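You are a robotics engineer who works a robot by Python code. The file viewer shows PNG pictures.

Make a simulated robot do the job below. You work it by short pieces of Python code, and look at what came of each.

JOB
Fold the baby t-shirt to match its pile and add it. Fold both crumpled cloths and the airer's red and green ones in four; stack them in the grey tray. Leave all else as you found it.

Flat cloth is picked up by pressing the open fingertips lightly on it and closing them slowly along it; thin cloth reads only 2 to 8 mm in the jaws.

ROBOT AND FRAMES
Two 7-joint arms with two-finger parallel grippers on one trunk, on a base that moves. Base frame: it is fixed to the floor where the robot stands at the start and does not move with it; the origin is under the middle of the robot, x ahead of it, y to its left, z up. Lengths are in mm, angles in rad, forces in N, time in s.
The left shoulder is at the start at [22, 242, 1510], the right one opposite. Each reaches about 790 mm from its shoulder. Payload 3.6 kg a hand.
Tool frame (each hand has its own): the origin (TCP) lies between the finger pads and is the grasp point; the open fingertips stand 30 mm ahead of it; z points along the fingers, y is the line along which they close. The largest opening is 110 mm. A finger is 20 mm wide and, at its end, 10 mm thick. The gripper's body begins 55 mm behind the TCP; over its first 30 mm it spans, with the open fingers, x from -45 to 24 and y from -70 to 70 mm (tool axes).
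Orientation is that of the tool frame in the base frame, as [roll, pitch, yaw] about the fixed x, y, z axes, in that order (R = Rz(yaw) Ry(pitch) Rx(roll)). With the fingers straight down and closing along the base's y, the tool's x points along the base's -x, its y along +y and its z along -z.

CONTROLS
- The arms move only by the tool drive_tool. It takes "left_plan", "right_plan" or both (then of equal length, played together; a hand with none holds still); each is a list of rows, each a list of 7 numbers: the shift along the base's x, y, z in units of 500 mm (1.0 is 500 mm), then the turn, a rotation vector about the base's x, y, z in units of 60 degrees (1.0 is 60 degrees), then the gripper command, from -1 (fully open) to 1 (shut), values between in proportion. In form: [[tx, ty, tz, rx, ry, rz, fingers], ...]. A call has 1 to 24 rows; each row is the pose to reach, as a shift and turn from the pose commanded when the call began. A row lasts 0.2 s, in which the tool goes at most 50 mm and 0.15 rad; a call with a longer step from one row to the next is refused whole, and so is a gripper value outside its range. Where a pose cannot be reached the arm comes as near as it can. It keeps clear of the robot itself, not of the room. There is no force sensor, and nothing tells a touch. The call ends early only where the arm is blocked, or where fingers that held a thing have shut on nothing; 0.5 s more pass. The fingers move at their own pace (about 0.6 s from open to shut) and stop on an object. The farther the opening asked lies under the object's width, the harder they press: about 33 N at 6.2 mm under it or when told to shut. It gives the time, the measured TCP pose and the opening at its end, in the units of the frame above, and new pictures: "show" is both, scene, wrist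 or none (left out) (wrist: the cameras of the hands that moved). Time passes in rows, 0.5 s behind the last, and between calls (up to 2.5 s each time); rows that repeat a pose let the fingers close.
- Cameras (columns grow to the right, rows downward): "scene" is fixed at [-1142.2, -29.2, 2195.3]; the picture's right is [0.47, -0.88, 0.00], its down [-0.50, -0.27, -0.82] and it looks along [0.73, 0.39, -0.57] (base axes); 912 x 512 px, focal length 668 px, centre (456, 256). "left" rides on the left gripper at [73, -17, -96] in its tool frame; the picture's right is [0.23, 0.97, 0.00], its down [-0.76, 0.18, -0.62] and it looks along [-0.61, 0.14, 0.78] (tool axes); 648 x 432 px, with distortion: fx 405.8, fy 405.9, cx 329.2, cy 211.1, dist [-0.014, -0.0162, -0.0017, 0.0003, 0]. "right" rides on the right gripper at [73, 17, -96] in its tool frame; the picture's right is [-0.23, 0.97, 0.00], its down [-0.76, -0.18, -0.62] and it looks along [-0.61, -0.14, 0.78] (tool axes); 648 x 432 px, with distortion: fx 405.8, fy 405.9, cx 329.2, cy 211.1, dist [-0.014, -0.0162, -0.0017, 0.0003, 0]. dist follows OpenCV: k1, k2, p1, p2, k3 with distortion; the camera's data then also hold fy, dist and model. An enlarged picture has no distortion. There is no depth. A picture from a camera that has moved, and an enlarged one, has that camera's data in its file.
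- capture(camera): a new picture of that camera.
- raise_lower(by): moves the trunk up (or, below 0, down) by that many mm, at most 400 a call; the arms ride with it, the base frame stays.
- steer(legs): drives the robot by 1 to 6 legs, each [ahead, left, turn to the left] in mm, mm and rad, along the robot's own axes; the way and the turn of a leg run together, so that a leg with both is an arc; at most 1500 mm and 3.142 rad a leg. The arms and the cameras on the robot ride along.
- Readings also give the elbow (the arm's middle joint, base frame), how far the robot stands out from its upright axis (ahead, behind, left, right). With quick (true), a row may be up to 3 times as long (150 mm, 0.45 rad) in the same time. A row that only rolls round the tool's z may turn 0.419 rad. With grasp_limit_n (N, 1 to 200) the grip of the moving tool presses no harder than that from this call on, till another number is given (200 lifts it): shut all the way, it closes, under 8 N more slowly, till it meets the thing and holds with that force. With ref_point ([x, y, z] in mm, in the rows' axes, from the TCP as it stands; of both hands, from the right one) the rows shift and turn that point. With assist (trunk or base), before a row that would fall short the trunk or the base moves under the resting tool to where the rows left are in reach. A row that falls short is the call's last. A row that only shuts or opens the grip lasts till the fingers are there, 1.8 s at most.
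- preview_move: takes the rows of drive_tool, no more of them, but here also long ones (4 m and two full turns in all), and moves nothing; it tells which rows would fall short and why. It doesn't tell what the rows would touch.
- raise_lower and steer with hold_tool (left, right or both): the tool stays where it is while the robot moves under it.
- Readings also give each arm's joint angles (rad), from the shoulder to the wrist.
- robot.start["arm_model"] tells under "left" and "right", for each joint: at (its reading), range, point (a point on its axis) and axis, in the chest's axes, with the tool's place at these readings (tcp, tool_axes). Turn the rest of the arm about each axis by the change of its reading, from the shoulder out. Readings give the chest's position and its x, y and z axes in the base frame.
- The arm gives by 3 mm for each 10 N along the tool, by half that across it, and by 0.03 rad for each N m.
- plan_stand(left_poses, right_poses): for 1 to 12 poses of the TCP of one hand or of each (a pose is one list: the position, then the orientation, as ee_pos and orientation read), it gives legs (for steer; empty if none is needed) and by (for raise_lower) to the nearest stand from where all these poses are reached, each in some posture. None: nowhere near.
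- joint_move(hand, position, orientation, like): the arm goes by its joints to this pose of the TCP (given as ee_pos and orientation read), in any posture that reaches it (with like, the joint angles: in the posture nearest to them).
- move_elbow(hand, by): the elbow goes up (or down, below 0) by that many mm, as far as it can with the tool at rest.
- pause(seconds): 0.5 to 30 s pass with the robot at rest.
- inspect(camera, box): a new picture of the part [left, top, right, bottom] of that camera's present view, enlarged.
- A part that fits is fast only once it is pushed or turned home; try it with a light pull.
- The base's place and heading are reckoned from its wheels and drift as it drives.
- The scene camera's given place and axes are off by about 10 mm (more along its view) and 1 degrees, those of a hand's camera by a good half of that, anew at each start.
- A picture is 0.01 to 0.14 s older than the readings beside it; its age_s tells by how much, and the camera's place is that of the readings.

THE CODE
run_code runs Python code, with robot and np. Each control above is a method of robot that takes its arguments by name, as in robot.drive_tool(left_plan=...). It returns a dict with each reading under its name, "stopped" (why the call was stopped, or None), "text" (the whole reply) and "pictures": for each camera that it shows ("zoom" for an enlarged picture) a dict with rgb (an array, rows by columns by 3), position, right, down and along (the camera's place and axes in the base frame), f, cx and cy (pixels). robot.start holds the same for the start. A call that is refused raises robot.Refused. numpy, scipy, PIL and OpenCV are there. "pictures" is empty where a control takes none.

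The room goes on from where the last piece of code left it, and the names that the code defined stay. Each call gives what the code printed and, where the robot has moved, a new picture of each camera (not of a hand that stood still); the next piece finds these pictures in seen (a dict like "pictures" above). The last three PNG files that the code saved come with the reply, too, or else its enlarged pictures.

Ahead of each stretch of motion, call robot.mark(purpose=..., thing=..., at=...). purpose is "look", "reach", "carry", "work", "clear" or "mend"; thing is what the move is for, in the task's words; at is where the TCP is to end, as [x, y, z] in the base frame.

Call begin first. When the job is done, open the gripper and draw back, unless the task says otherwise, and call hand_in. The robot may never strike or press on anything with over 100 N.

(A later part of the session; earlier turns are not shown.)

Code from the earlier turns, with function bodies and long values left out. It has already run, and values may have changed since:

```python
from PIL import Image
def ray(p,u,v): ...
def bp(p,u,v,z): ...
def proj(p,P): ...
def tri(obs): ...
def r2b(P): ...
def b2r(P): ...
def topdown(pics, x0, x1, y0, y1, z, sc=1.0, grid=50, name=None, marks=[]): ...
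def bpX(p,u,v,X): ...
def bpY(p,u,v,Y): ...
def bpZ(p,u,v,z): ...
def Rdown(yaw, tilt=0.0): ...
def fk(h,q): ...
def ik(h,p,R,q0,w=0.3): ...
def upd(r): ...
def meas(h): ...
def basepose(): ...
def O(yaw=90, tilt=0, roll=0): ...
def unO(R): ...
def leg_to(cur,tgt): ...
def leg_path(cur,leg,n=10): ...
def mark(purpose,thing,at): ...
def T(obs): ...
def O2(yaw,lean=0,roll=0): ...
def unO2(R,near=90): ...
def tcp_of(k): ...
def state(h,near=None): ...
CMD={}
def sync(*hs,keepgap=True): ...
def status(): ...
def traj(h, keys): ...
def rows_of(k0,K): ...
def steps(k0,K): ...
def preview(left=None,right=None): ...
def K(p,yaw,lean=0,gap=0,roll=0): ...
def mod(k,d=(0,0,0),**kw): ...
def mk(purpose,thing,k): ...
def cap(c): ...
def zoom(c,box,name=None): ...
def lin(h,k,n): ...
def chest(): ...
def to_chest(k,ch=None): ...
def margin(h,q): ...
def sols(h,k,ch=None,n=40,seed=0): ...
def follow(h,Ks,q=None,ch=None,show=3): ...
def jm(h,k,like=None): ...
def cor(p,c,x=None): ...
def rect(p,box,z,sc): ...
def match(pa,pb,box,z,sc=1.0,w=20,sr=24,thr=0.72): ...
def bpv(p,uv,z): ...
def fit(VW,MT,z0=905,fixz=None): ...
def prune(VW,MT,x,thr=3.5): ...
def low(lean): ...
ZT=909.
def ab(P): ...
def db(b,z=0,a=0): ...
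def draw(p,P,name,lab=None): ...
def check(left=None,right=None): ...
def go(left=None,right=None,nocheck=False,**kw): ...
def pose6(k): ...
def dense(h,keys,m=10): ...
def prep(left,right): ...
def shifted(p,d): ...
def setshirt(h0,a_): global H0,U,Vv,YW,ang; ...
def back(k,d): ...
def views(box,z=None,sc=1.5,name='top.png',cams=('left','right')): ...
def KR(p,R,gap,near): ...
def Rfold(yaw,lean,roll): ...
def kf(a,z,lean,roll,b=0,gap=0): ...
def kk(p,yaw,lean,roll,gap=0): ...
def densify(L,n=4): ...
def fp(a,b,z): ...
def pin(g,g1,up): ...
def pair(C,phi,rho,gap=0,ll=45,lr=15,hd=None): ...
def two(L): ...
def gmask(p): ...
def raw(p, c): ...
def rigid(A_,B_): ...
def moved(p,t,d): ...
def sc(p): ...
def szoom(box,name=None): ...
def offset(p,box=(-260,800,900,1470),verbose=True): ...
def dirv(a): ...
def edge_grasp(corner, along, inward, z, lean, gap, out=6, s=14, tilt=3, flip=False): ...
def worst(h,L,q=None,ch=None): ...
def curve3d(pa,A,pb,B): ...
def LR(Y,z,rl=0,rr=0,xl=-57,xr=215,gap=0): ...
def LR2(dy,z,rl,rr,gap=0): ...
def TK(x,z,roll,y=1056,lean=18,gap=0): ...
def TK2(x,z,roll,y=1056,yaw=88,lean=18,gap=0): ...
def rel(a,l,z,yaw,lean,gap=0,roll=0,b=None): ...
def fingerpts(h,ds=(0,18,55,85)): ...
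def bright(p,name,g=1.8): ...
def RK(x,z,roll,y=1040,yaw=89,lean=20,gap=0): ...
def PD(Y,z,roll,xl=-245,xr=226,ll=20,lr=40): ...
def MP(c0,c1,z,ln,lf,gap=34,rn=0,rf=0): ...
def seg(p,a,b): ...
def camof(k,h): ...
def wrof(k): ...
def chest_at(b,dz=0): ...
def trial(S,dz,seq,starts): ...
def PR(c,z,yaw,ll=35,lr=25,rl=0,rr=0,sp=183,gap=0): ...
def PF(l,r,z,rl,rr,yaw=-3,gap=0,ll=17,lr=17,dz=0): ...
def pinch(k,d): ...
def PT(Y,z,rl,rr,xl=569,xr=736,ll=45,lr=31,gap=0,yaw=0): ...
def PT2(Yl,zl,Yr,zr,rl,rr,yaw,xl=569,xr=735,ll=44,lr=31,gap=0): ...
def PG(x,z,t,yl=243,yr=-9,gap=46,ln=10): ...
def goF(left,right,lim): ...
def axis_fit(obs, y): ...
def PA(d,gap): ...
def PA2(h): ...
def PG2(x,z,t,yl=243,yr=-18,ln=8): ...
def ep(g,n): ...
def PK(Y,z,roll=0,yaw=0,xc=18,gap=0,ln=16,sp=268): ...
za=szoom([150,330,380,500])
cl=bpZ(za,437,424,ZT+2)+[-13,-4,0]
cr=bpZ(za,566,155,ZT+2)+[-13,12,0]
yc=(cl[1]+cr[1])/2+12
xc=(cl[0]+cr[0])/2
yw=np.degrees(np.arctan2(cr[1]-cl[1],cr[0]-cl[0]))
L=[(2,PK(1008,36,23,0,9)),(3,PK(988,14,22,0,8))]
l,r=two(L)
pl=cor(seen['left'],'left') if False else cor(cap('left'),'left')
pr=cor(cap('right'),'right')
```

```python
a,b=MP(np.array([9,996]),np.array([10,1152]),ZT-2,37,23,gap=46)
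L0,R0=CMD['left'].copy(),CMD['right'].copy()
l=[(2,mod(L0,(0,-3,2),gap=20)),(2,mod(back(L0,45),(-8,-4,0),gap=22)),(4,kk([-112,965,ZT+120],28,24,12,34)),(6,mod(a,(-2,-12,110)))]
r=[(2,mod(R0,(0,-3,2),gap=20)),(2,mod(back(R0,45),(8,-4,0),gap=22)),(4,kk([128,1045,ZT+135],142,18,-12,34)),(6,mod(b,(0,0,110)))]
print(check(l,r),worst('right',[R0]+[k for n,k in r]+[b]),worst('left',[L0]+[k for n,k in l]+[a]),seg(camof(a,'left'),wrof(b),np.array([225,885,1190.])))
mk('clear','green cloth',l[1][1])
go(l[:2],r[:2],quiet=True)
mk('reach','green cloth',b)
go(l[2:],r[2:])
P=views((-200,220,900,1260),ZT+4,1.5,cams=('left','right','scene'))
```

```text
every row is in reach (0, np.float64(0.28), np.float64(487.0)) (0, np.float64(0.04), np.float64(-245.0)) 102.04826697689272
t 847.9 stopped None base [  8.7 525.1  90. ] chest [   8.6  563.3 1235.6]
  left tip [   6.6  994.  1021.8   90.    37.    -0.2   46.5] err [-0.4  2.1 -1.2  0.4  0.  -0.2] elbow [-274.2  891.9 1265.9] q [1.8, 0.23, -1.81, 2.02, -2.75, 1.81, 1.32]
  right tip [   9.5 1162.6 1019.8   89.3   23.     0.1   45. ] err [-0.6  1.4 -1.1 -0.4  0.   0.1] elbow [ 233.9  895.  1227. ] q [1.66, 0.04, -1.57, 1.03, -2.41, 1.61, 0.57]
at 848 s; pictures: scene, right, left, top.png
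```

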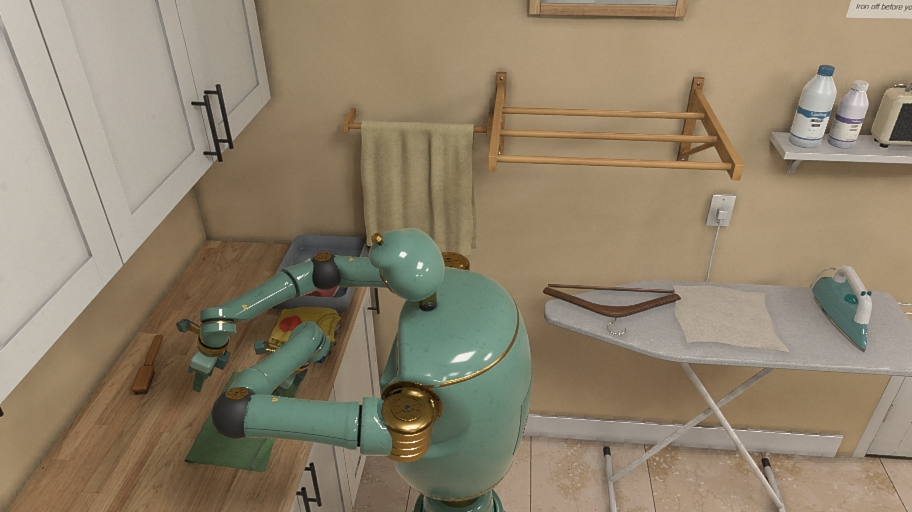

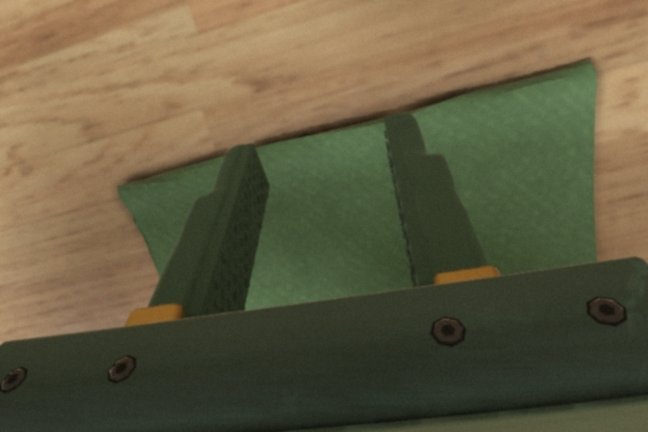

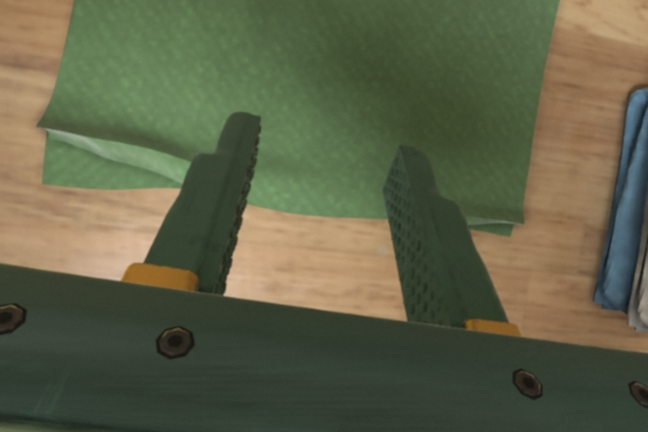

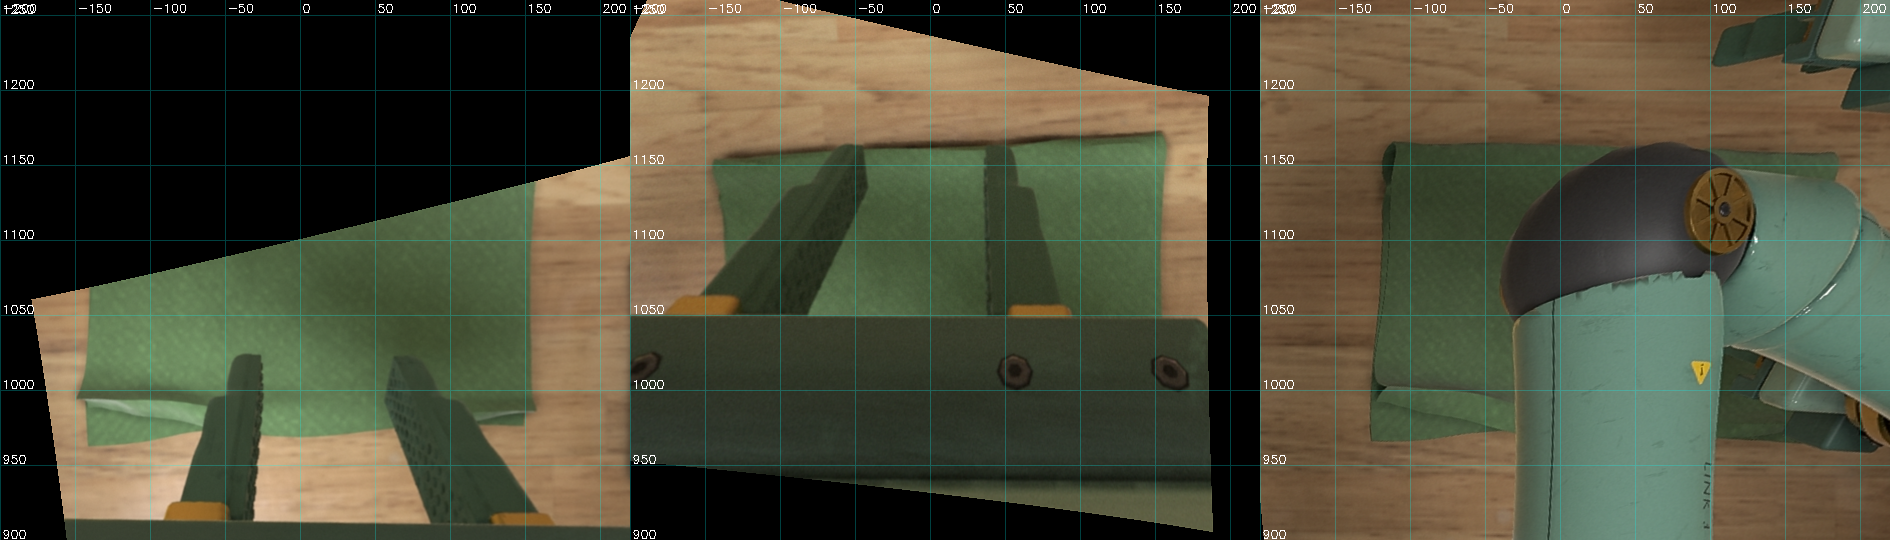

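```python
a,b=MP(np.array([5.5,994]),np.array([7.5,1146]),ZT-2,37,23,gap=46)
l,r=pinch(a,(0,-8,0)),pinch(b,(0,-8,0))
print(check(l,r),seg(camof(a,'left'),wrof(b),np.array([228,890,1180.])),seg(camof(a,'left'),wrof(b),b[:3]))
mk('work','green cloth',b)
go(l,r)
za=szoom([140,360,330,500]);bright(za,'z1.png',1.4)
```

```text
every row is in reach 99.76748547812386 101.3129201815415
t 858.1 stopped None base [  8.7 525.1  90. ] chest [   8.6  563.7 1234.6]
  left tip [  5.1 995.2 986.5  89.5  37.1  -0.2   7.5] err [-0.5  1.2 -1.6  0.2  0.1 -0.2] elbow [-256.  891. 1288.] q [1.9, 0.16, -2.01, 2.01, -2.66, 1.59, 1.54]
  right tip [   6.8 1148.3  985.    89.2   22.9   -0.     2.3] err [-0.9  1.1 -0.9 -0.  -0.1 -0. ] elbow [ 240.2  894.5 1208.1] q [1.6, 0.06, -1.6, 1.11, -2.45, 1.57, 0.66]
at 858 s; pictures: scene, right, left, z1.png
```

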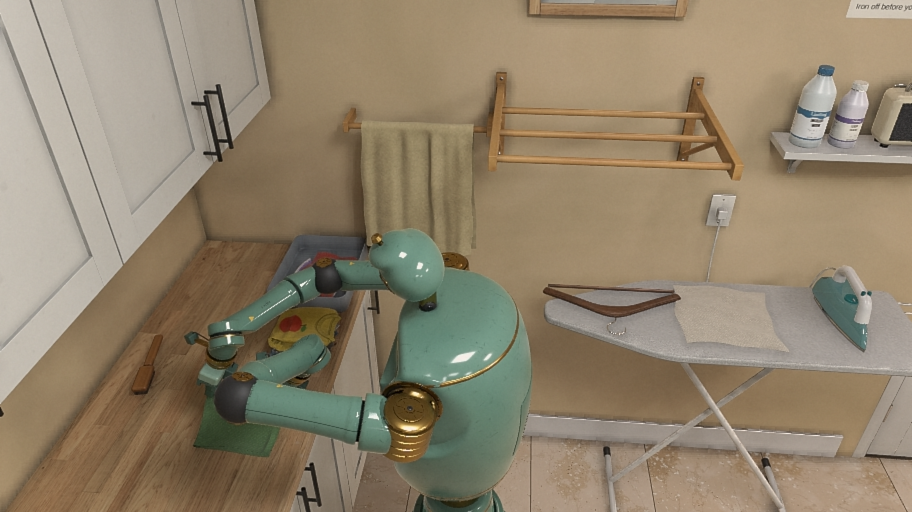

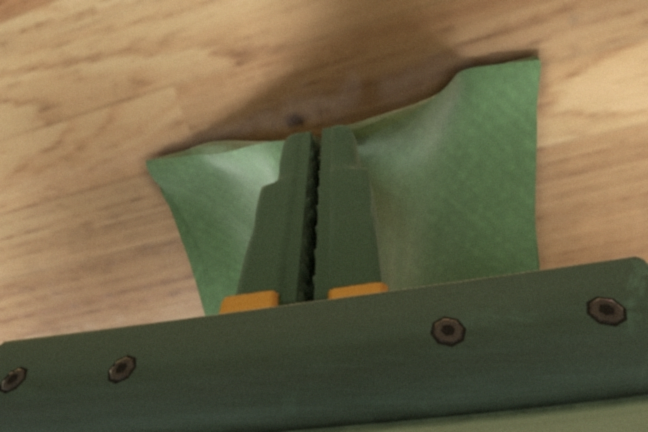

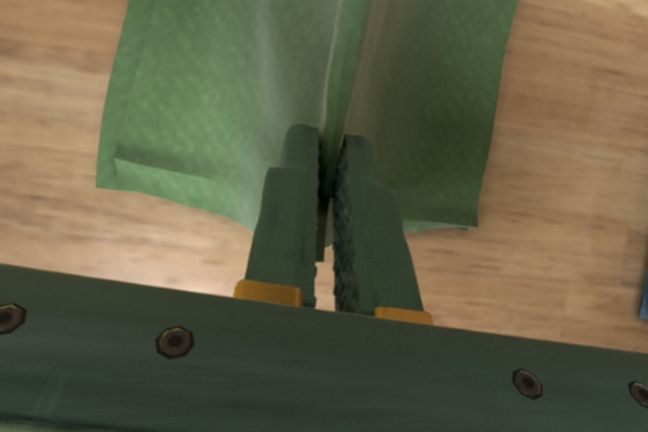

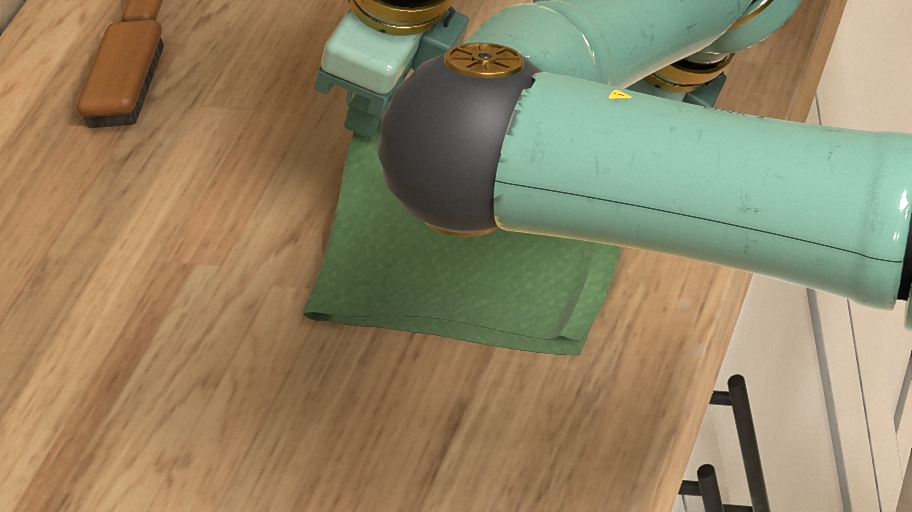

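```python
zl=cor(zoom('left',[220,90,440,290]),'left');bright(zl,'z2.png',1.8)
p1=cor(cap('left'),'left')
for uv in [(97,186),(113,157),(478,227),(466,230),(128,0),(145,0),(517,0)]: print(uv,bpZ(p1,*uv,ZT+2).round())
Image.fromarray(np.clip(p1['rgb']*1.3,0,255).astype(np.uint8)).save('z3.png')
```

```text
(97, 186) [-101.  970.  911.]
(113, 157) [-95. 986. 911.]
(478, 227) [105. 980. 911.]
(466, 230) [ 98. 977. 911.]
(128, 0) [-100. 1065.  911.]
(145, 0) [ -92. 1067.  911.]
(517, 0) [ 107. 1113.  911.]
at 858 s; pictures: z2.png, z3.png
```

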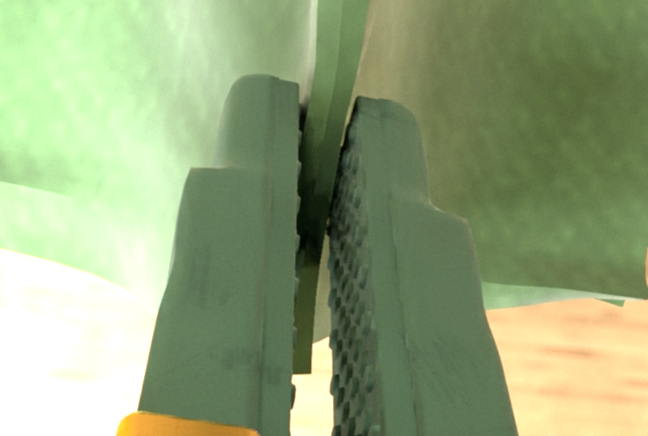

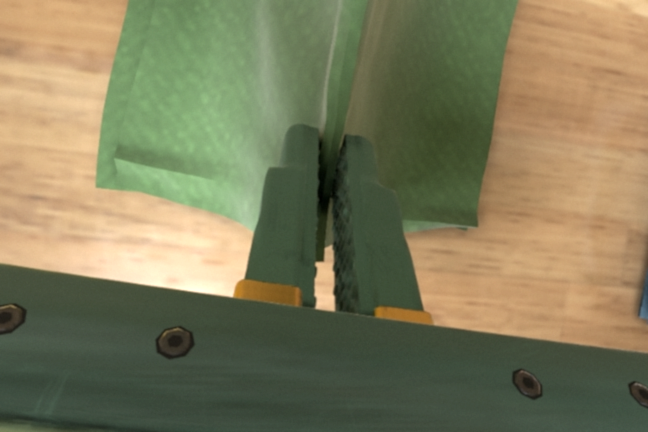

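```python
sp=153.5
def PS(x,z,roll,y=1071,ll=37,lr=23,gl=0,gr=0):
    c=np.array([x,y,ZT+z]);u_=dirv(89.3)*sp/2
    return (kk(c-u_+[0,0,1],89.3,ll,roll,gl),kk(c+u_,89.3,lr,roll,gr))
L=[(3,PS(-14,146,0,1068)),(2,PS(8,133,-2,1066)),(2,PS(62,92,-5,1064)),(2,PS(108,48,-6,1062)),(2,PS(134,16,-6,1062))]
l,r=two(L)
print(worst('left',[CMD['left']]+[k for n,k in l]),worst('right',[CMD['right']]+[k for n,k in r]),check(l,r))
```

```text
(0, np.float64(0.14), np.float64(-148.0)) (0, np.float64(0.33), np.float64(337.0)) every row is in reach
at 858 s; pictures: scene
```

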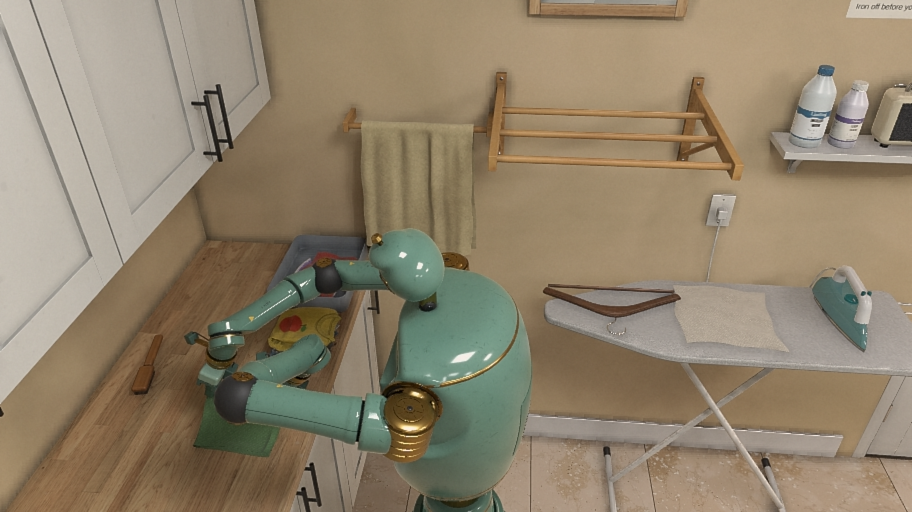

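```python
L=[(3,PS(-16,138,0,1068)),(2,PS(-16,150,0,1067)),(2,PS(10,134,0,1066)),(2,PS(62,94,0,1064)),(2,PS(108,48,0,1062)),(3,PS(136,14,0,1062))]
l,r=two(L)
mk('work','green cloth',r[-1][1])
go(l,r)
za=szoom([170,340,340,460]);bright(za,'z1.png',1.4)
```

```text
t 861.6 stopped None base [  8.7 525.1  90. ] chest [   9.   563.7 1234.7]
  left tip [134.9 986.9 922.4  89.5  37.2  -0.2   7.5] err [-0.1  1.6 -1.6  0.2  0.2 -0.2] elbow [-125.7  877.5 1227. ] q [1.7, -0.27, -2.04, 1.53, -2.65, 1.56, 1.55]
  right tip [ 136.6 1140.7  921.3   89.2   22.9   -0.     2.3] err [-0.4  1.9 -1.7 -0.1 -0.1 -0. ] elbow [ 353.7  872.3 1175.8] q [1.49, 0.43, -1.63, 1.39, -2.48, 1.42, 0.68]
at 862 s; pictures: scene, right, left, z1.png
```

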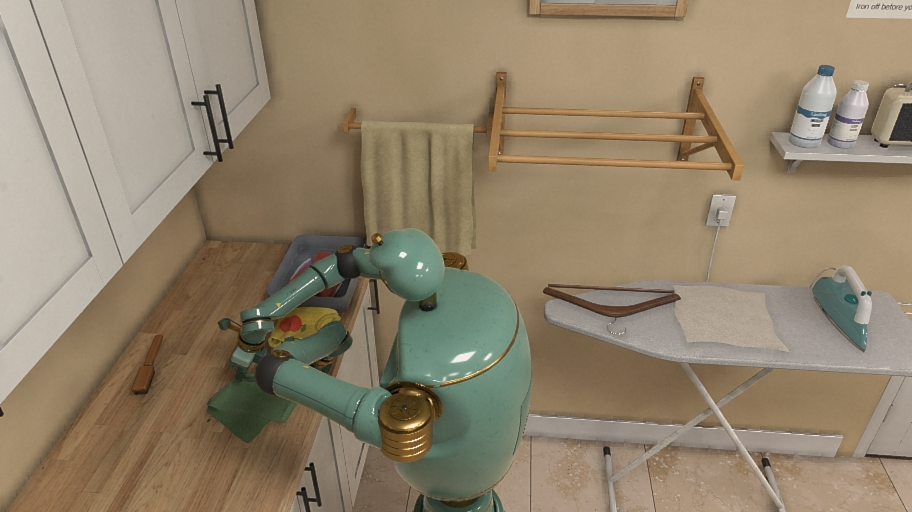

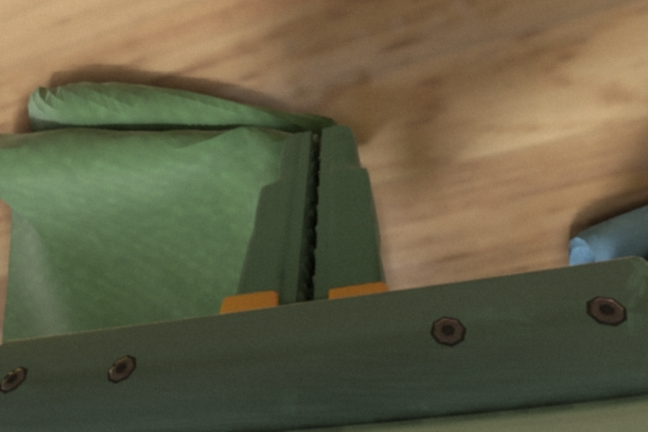

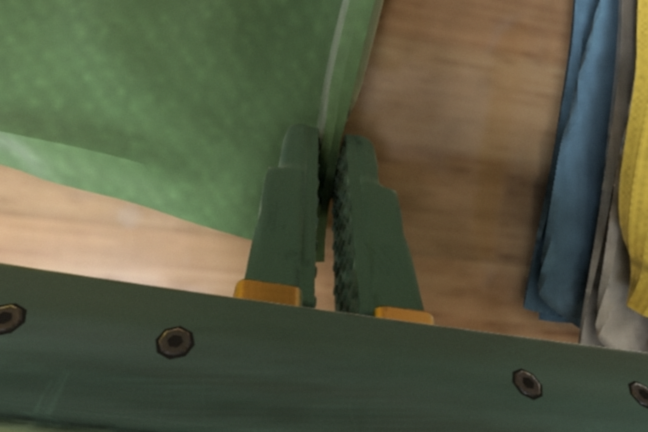

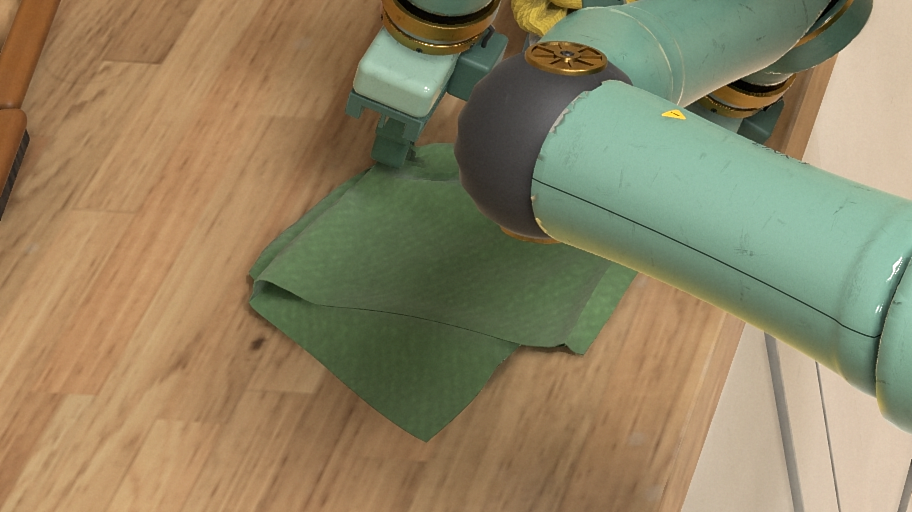

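```python
sp=153.5
L=[(4,PR((100,1065),140,82,37,24,0,0,sp)),(3,PR((80,1068),230,62,38,25,3,3,sp)),(3,PR((75,1068),255,38,39,26,8,8,sp)),(3,PR((60,1058),225,16,39,26,10,10,sp)),(3,PR((10,1050),155,3,38,25,8,8,sp)),(3,PR((-4,1085),110,0,37,24,16,16,sp)),(4,PR((-10,1160),24,0,35,21,32,32,sp))]
l,r=two(L)
print(worst('left',[CMD['left']]+[k for n,k in l]),worst('right',[CMD['right']]+[k for n,k in r]),check(l,r),[round(seg(camof(s[0],'left'),wrof(s[1]),s[1][:3])) for n,s in L])
```

```text
(0, np.float64(0.14), np.float64(-125.0)) (0, np.float64(0.04), np.float64(356.0)) every row is in reach [99, 98, 97, 97, 98, 99, 104]
at 862 s; pictures: scene
```

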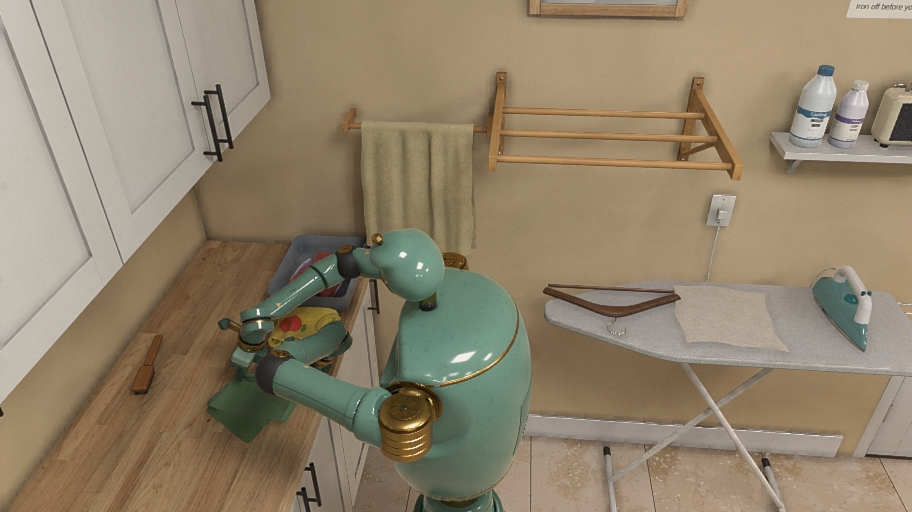

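```python
mk('mend','green cloth',r[-1][1])
go(l,r)
L0,R0=CMD['left'].copy(),CMD['right'].copy()
gD,nD=edge_grasp(np.array([-118,1025]),92,-1,ZT-2,30,30,out=6.5,s=5)
l=[(3,mod(back(L0,5),gap=28)),(2,mod(back(L0,55),gap=30)),(5,kk([-250,1075,ZT+130],30,25,15,32)),(4,kk([-305,1010,ZT+150],55,22,0,32))]
r=[(3,mod(back(R0,5),gap=28)),(2,mod(back(R0,55),gap=30)),(5,kk([15,1070,ZT+130],50,26,10,30)),(4,mod(gD,(10,-15,85)))]
print(worst('left',[CMD['left']]+[k for n,k in l]),worst('right',[CMD['right']]+[k for n,k in r]+[gD]),check(l,r))
mk('mend','green cloth',gD)
go(l,r)
zr=cor(zoom('right',[170,0,440,180]),'right');bright(zr,'z2.png',1.5)
za=szoom([165,370,315,490]);bright(za,'z1.png',1.4)
```

```text
t 866.9 stopped None base [  8.7 525.1  90. ] chest [   8.3  563.7 1234.8]
  left tip [ -86.9 1161.8  931.   -20.2   29.4   37.     7. ] err [-0.2  1.8 -2.   0.2  0.3 -0.3] elbow [-385.6  849.4 1169.1] q [1.45, 0.61, -1.7, 1.35, -1.62, 0.58, -1.27]
  right tip [  66.3 1161.7  932.   -11.4   17.9   33.7    2.1] err [-0.4  1.7 -1.   0.1  0.2 -0.1] elbow [ 205.1  891.1 1207. ] q [1.63, -0.06, -1.99, 1.01, -2.52, 1.59, 2.45]
(0, np.float64(0.54), np.float64(-387.0)) (0, np.float64(0.11), np.float64(244.0)) every row is in reach
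t 871.3 stopped None base [  8.7 525.1  90. ] chest [   8.3  563.7 1234.2]
  left tip [-305.2 1012.1 1057.3   55.3   22.    -0.1   30.2] err [-0.2  2.1 -1.7  0.3  0.  -0.1] elbow [-519.1  707.3 1261. ] q [1.96, 1.25, -1.81, 1.97, -1.92, 1.4, -0.28]
  right tip [-100.7 1025.4  995.8   93.6   30.2   -3.4   30.4] err [-0.7  1.4 -1.2 -0.1  0.2  0. ] elbow [ 160.7  876.2 1291. ] q [1.91, -0.21, -1.97, 1.44, -2.25, 1.47, 1.27]
at 871 s; pictures: scene, right, left, z2.png, z1.png
```

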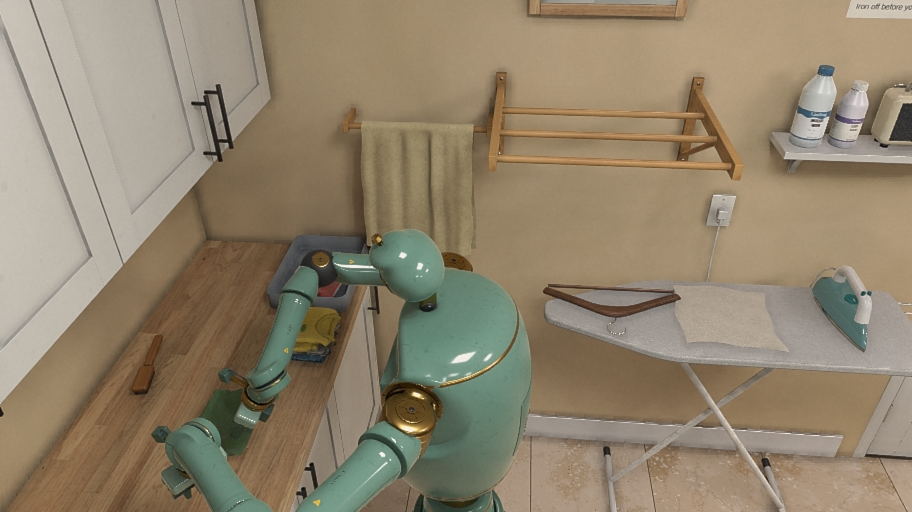

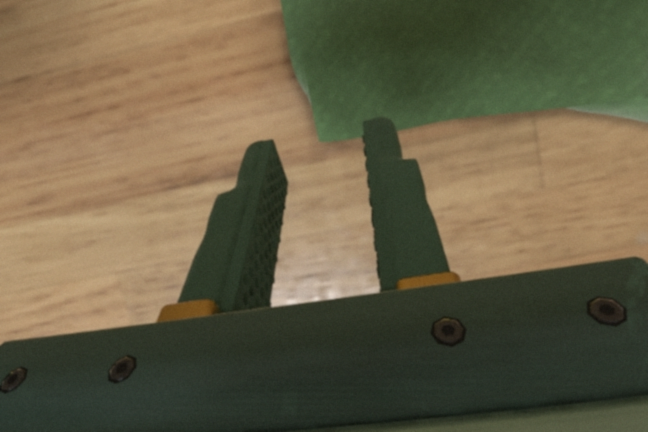

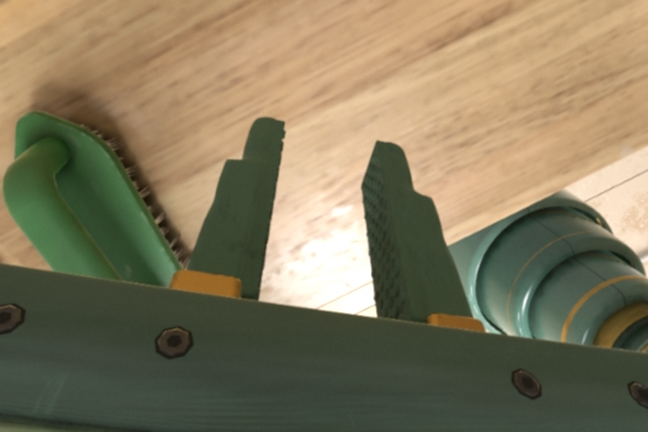

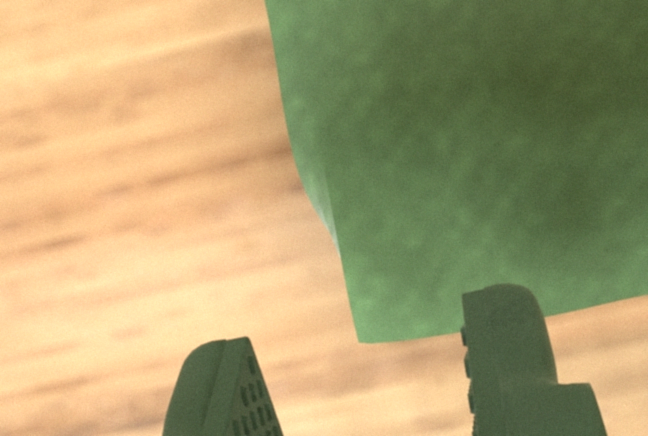

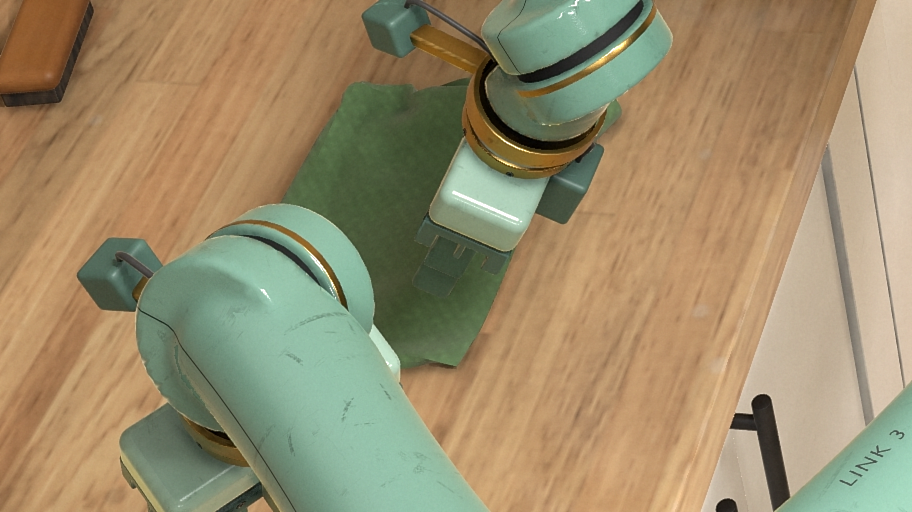

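```python
status()
for uv in [(359,342),(338,240),(305,190),(320,170),(266,0),(640,296)]: print(uv,bpZ(zr,*uv,ZT+3).round(1))
za=szoom([205,425,275,470]);bright(za,'z1.png',1.5)
```

```text
t 871.3 stopped None base [  8.7 525.1  90. ] chest [   8.3  563.7 1234.2]
  left tip [-305.2 1012.1 1057.3   55.3   22.    -0.1   30.2] err [-0.2  2.1 -1.7  0.3  0.  -0.1] elbow [-519.1  707.3 1261. ] q [1.96, 1.25, -1.81, 1.97, -1.92, 1.4, -0.28]
  right tip [-100.7 1025.4  995.8   93.6   30.2   -3.4   30.4] err [-0.7  1.4 -1.2 -0.1  0.2  0. ] elbow [ 160.7  876.2 1291. ] q [1.91, -0.21, -1.97, 1.44, -2.25, 1.47, 1.27]
(359, 342) [-106.7 1031.3  912. ]
(338, 240) [-108.1 1055.   912. ]
(305, 190) [-113.9 1067.2  912. ]
(320, 170) [-109.8 1071.   912. ]
(266, 0) [-116.1 1109.   912. ]
(640, 296) [ -41.4 1032.1  912. ]
at 871 s; pictures: z1.png
```

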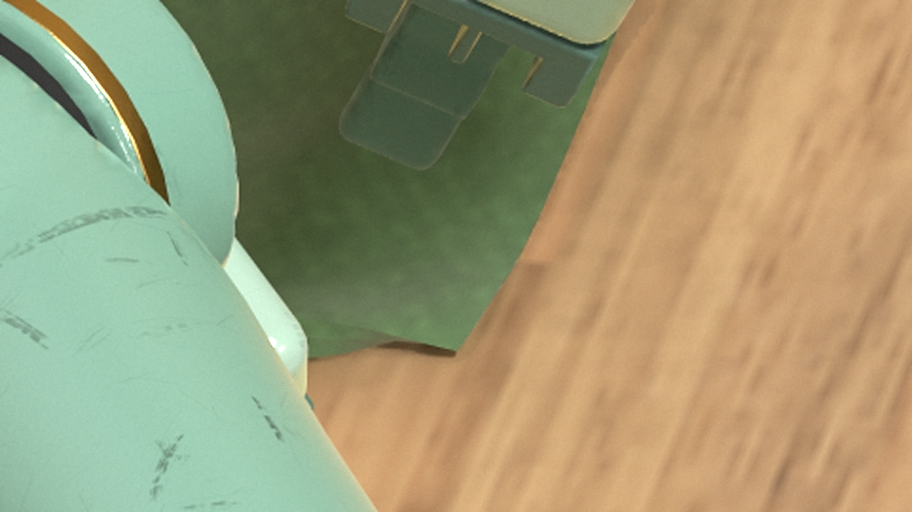

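```python
gD,nD=edge_grasp(np.array([-106.7,1029.8]),94,-1,ZT-1,28,28,out=6.5,s=4.5)
print(gD.round(1),worst('right',[CMD['right'],gD]))
mk('mend','green cloth',gD)
go(None,[(3,mod(gD,(0,0,14))),(2,gD),(5,mod(gD,7*nD,gap=0)),(3,mod(gD,7*nD+[4,8,45],gap=0))])
za=szoom([170,410,310,495]);bright(za,'z1.png',1.5)
```

```text
[-100.1 1043.6  912.7   95.6   28.    -3.4   28. ] (0, np.float64(0.16), np.float64(162.0))
t 874.5 stopped None base [  8.7 525.1  90. ] chest [   8.4  563.6 1234.3]
  left tip [-305.9 1011.6 1057.8   55.1   22.     0.    30.2] err [-0.9  1.6 -1.2  0.1  0.   0. ] elbow [-519.1  707.3 1261. ] q [1.96, 1.25, -1.81, 1.97, -1.92, 1.4, -0.29]
  right tip [ -89.9 1053.7  956.4   95.3   28.    -3.2    6.5] err [-0.8  1.6 -1.3 -0.3  0.   0.2] elbow [ 167.8  883.1 1258. ] q [1.8, -0.18, -2.0, 1.33, -2.25, 1.37, 1.18]
at 875 s; pictures: scene, right, z1.png
```

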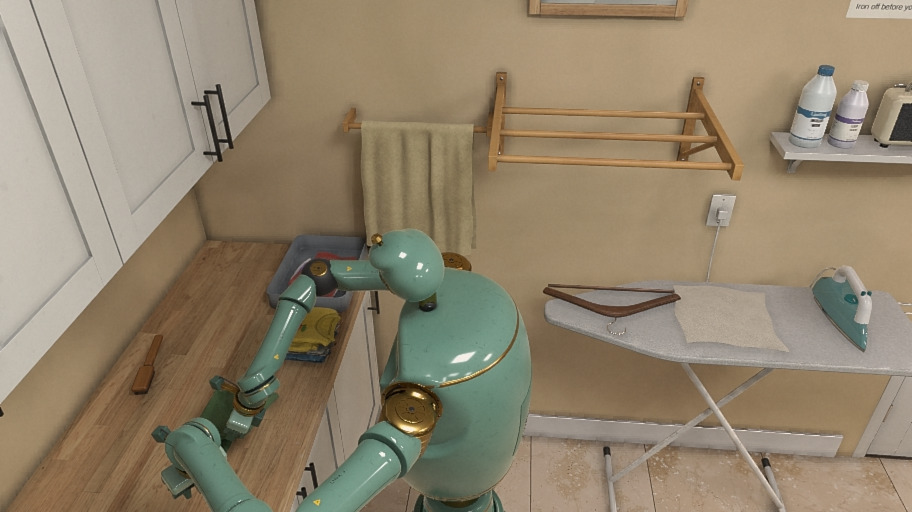

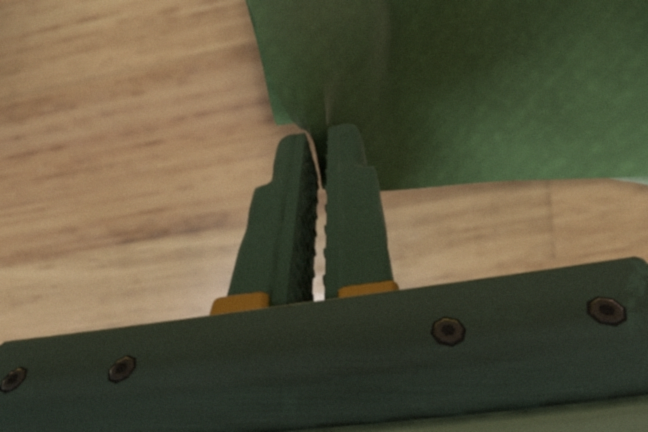

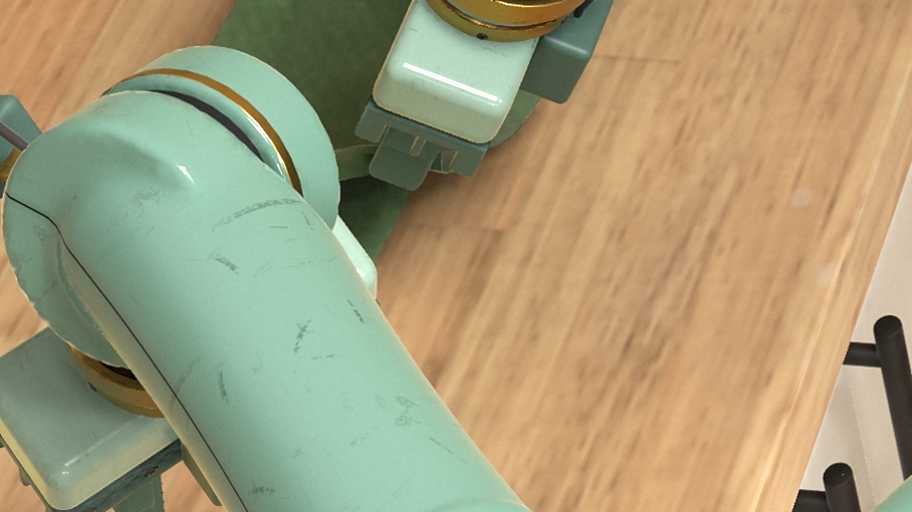

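```python
A=bpZ(cor(seen['right'],'right'),274,124,ZT+2);print(A)
gA,nA=edge_grasp(A[:2]+[0,-2],88,-1,ZT-1,26,31,out=6.5,s=5)
r=[(3,kk([-50,1090,ZT+112],115,28,-6,0)),(4,kk([30,1135,ZT+145],143,30,-18,0)),(3,kk([45,1140,ZT+145],150,30,-20,0))]
l=[(3,kk([-270,1010,ZT+145],62,24,0,32)),(4,kk([-165,1030,ZT+110],80,26,-2,32)),(3,mod(gA,(-8,-10,65)))]
print(worst('left',[CMD['left']]+[k for n,k in l]),worst('right',[CMD['right']]+[k for n,k in r]))
mk('mend','green cloth',gA)
go(l,r)
pl=cor(cap('left'),'left')
Image.fromarray(topdown([pl],-200,40,980,1180,ZT+2,3.0)).save('t3.png')
```

```text
[-113.2 1066.7  911. ]
(0, np.float64(0.4), np.float64(-385.0)) (0, np.float64(0.22), np.float64(340.0))
t 877.7 stopped None base [  8.7 525.1  90. ] chest [   8.6  563.2 1236.1]
  left tip [-112.3 1070.   976.    89.4   25.9   -3.5   30.2] err [-0.6  1.7 -1.4 -0.1 -0.1 -0.1] elbow [-383.7  858.5 1238.1] q [1.72, 0.6, -1.81, 1.84, -2.43, 1.38, 0.97]
  right tip [  44.7 1141.2 1053.3  161.    28.1  -22.6    6.5] err [-0.3  1.2 -0.7 -0.2  0.1  0.2] elbow [ 340.2  873.5 1305.1] q [1.96, 0.37, -1.97, 1.55, -1.99, 0.93, -0.07]
at 878 s; pictures: scene, right, left, t3.png
```

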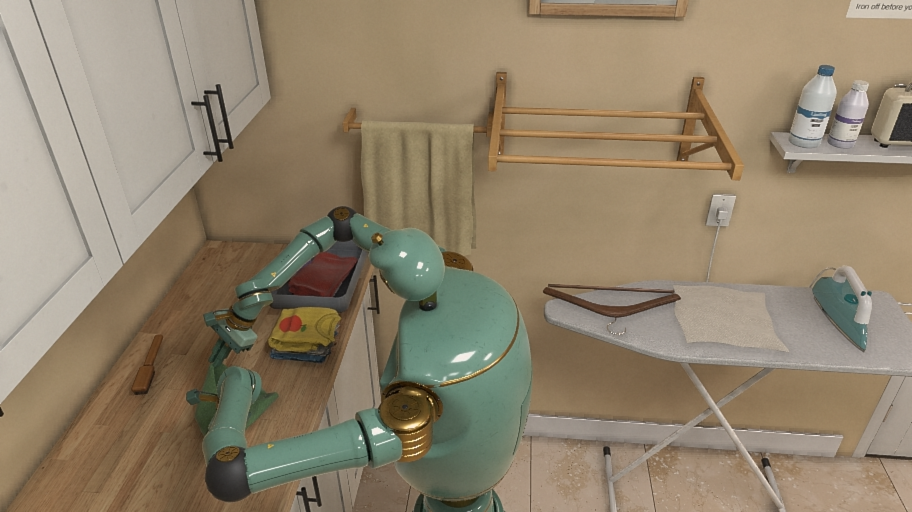

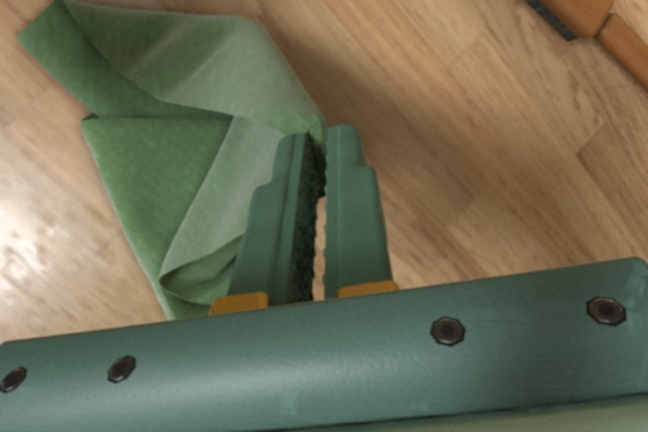

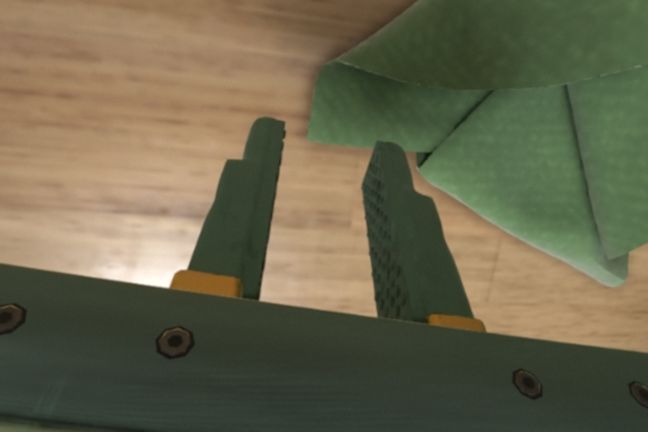

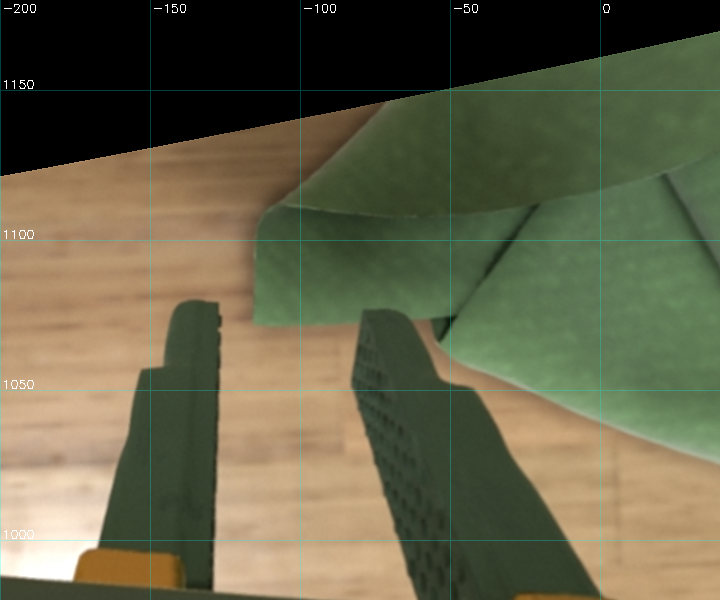

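```python
gA,nA=edge_grasp(np.array([-115.5,1070.3]),89,-1,ZT-1,22,30,out=6.5,s=4.5)
print(gA.round(1))
go([(2,mod(gA,(0,0,14))),(2,gA),(5,mod(gA,7*nA,gap=0)),(2,mod(gA,7*nA+[0,0,30],gap=0))],None)
if state('left')[6]>1:
    l=[(5,kk([-115,1075,ZT+190],55,21,4,0)),(5,kk([-112,1035,ZT+345],20,17,12,0)),(4,kk([-112,970,ZT+455],0,16,14,0))]
    r=[(5,kk([80,1118,ZT+225],166,24,-18,0)),(5,kk([130,1048,ZT+360],177,18,-16,0)),(4,kk([148,972,ZT+455],180,16,-14,0))]
    mk('mend','green cloth',r[-1][1])
    go(l,r)
za=szoom([170,220,380,460]);bright(za,'z1.png',1.3)
zl=cor(zoom('left',[220,0,460,160]),'left');zr=cor(zoom('right',[190,0,430,160]),'right')
Image.fromarray(np.hstack([zl['rgb'],zr['rgb']])).save('lr.png')
```

```text
[-106.8 1083.9  911.7   90.2   22.    -3.2   30. ]
t 881.5 stopped None base [  8.7 525.1  90. ] chest [   8.6  563.3 1236. ]
  left tip [-100.  1085.9  940.3   90.3   22.    -3.2    2.1] err [-0.3  2.1 -1.4  0.1  0.   0. ] elbow [-358.7  869.4 1215.9] q [1.64, 0.51, -1.8, 1.67, -2.38, 1.35, 0.92]
  right tip [  44.7 1141.7 1052.8  160.9   28.1  -22.5    6.5] err [-0.3  1.7 -1.2 -0.3  0.1  0.3] elbow [ 340.2  873.5 1305.1] q [1.96, 0.37, -1.97, 1.54, -1.99, 0.93, -0.07]
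t 884.9 stopped None base [  8.7 525.   90. ] chest [   8.8  563.2 1234.5]
  left tip [-108.8  970.7 1363.4   -4.5   16.    14.5    2.1] err [ 3.2  0.7 -0.6 -0.6  0.5 -0. ] elbow [-381.5  772.6 1434. ] q [2.5, 0.59, -1.63, 1.5, -1.58, 1.98, -1.23]
  right tip [ 144.3  971.6 1363.9  184.6   16.3  -14.6    6.5] err [-3.7 -0.4 -0.1  0.6  0.8 -0. ] elbow [ 405.6  744.6 1450.9] q [2.63, 0.61, -1.83, 1.5, -1.41, 1.87, -1.29]
at 887 s; pictures: scene, right, left, z1.png, lr.png
```

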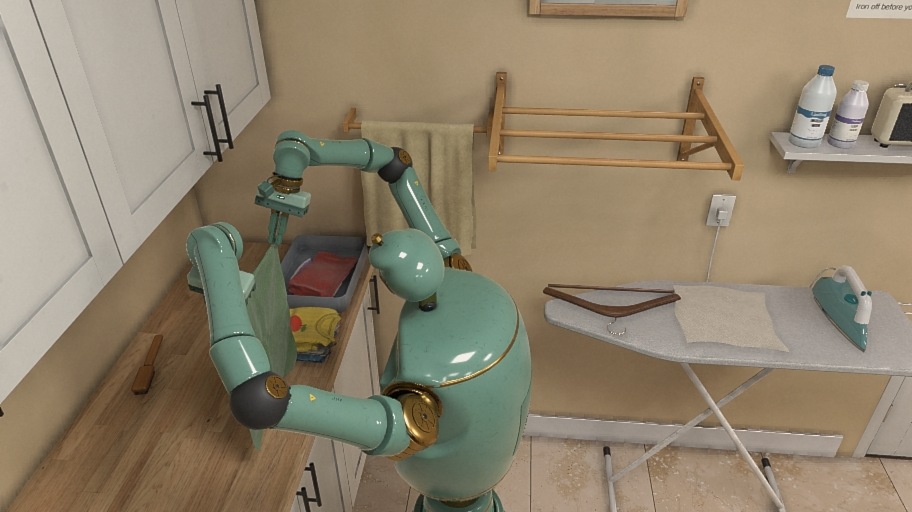

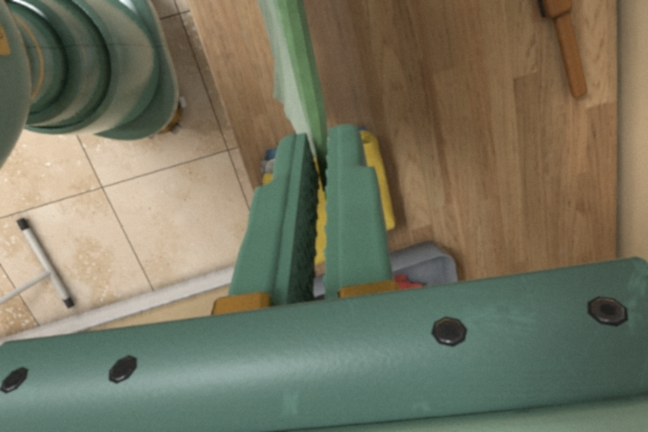

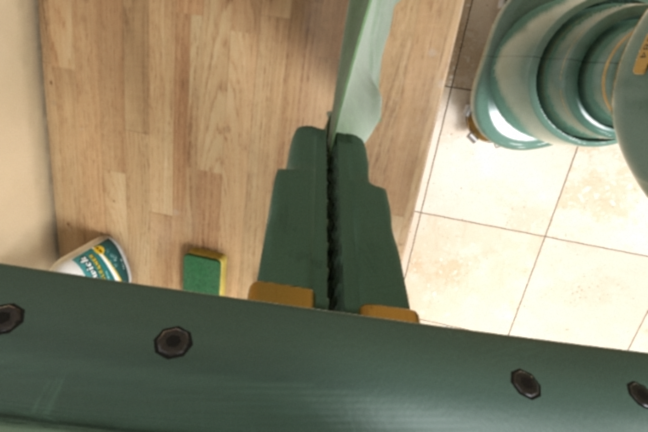

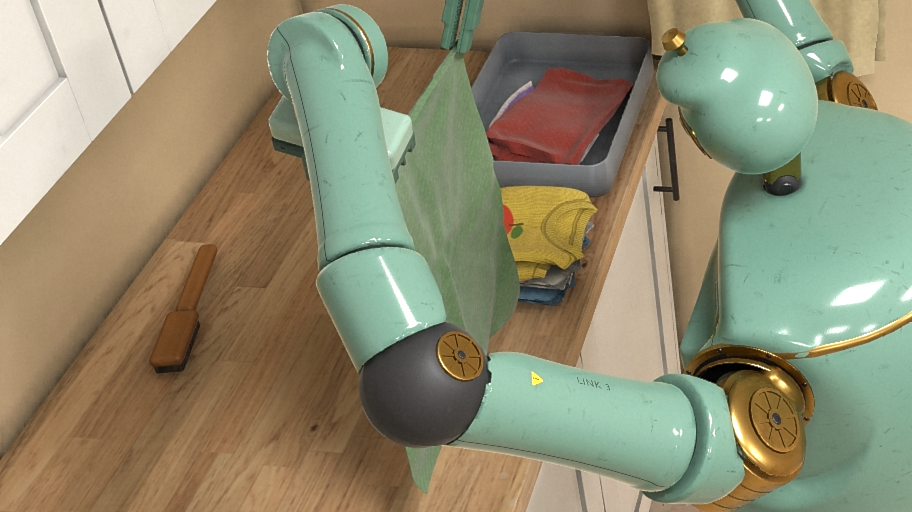

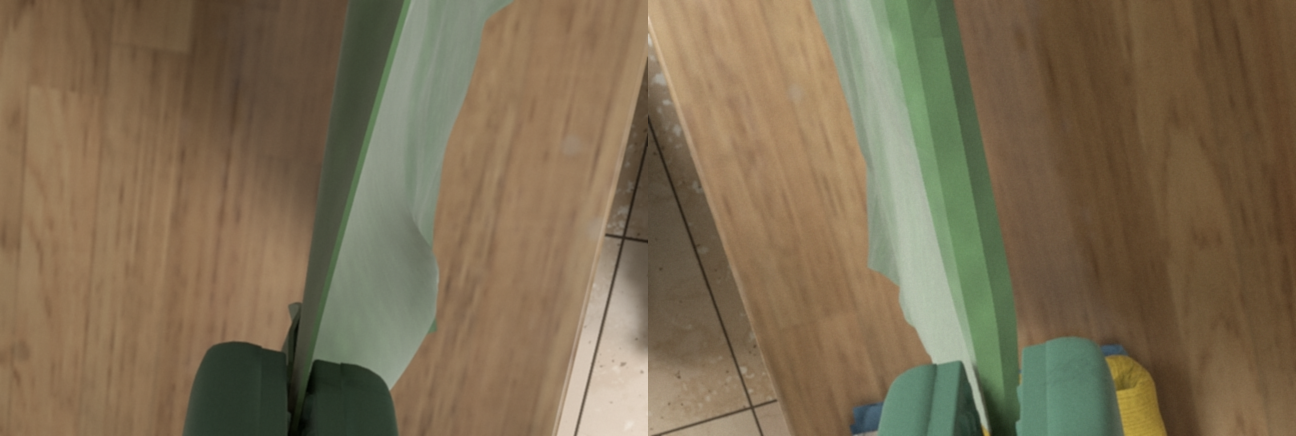

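```python
status()
def PK(Y,z,roll=0,yaw=0,xc=22,gap=0,ln=16,sp=251):
    c=np.array([xc,Y,ZT+z]);u_=dirv(yaw)*sp/2
    return (kk(c-u_,yaw,ln,roll,gap),kk(c+u_,180+yaw,ln,-roll,gap))
L=[(4,PK(860,445,5,1)),(4,PK(858,355,4,1)),(3,PK(940,312,8,1)),(4,PK(1072,258,20,1)),(4,PK(1178,218,33,1))]
l,r=two(L)
print(worst('left',[CMD['left']]+[k for n,k in l]),worst('right',[CMD['right']]+[k for n,k in r]))
mk('work','green cloth',r[-1][1])
go(l,r)
za=szoom([150,330,380,500]);bright(za,'z1.png',1.3)
pl=cor(cap('left'),'left');pr=cor(cap('right'),'right')
```

```text
t 884.9 stopped None base [  8.7 525.   90. ] chest [   8.8  563.2 1234.5]
  left tip [-108.8  970.7 1363.4   -4.5   16.    14.5    2.1] err [ 3.2  0.7 -0.6 -0.6  0.5 -0. ] elbow [-381.5  772.6 1434. ] q [2.5, 0.59, -1.63, 1.5, -1.58, 1.98, -1.23]
  right tip [ 144.3  971.6 1363.9  184.6   16.3  -14.6    6.5] err [-3.7 -0.4 -0.1  0.6  0.8 -0. ] elbow [ 405.6  744.6 1450.9] q [2.63, 0.61, -1.83, 1.5, -1.41, 1.87, -1.29]
(0, np.float64(0.4), np.float64(-369.0)) (0, np.float64(0.23), np.float64(464.0))
t 892.6 stopped None base [  8.7 525.1  90. ] chest [   8.5  563.  1235.5]
  left tip [-102.3 1177.1 1127.    -8.1   13.5   33.9    2.1] err [ 1.2  1.3 -0.  -0.2  0.2 -0.1] elbow [-367.7  858.2 1303.2] q [1.95, 0.54, -1.76, 1.45, -1.94, 1.15, -0.97]
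  right tip [ 145.1 1180.7 1127.3  189.9   13.7  -33.7    6.5] err [-2.3  0.5  0.3  0.   0.3  0.4] elbow [ 397.6  848.1 1308.8] q [1.98, 0.58, -1.81, 1.42, -1.82, 1.09, -1.09]
at 893 s; pictures: scene, right, left, z1.png
```

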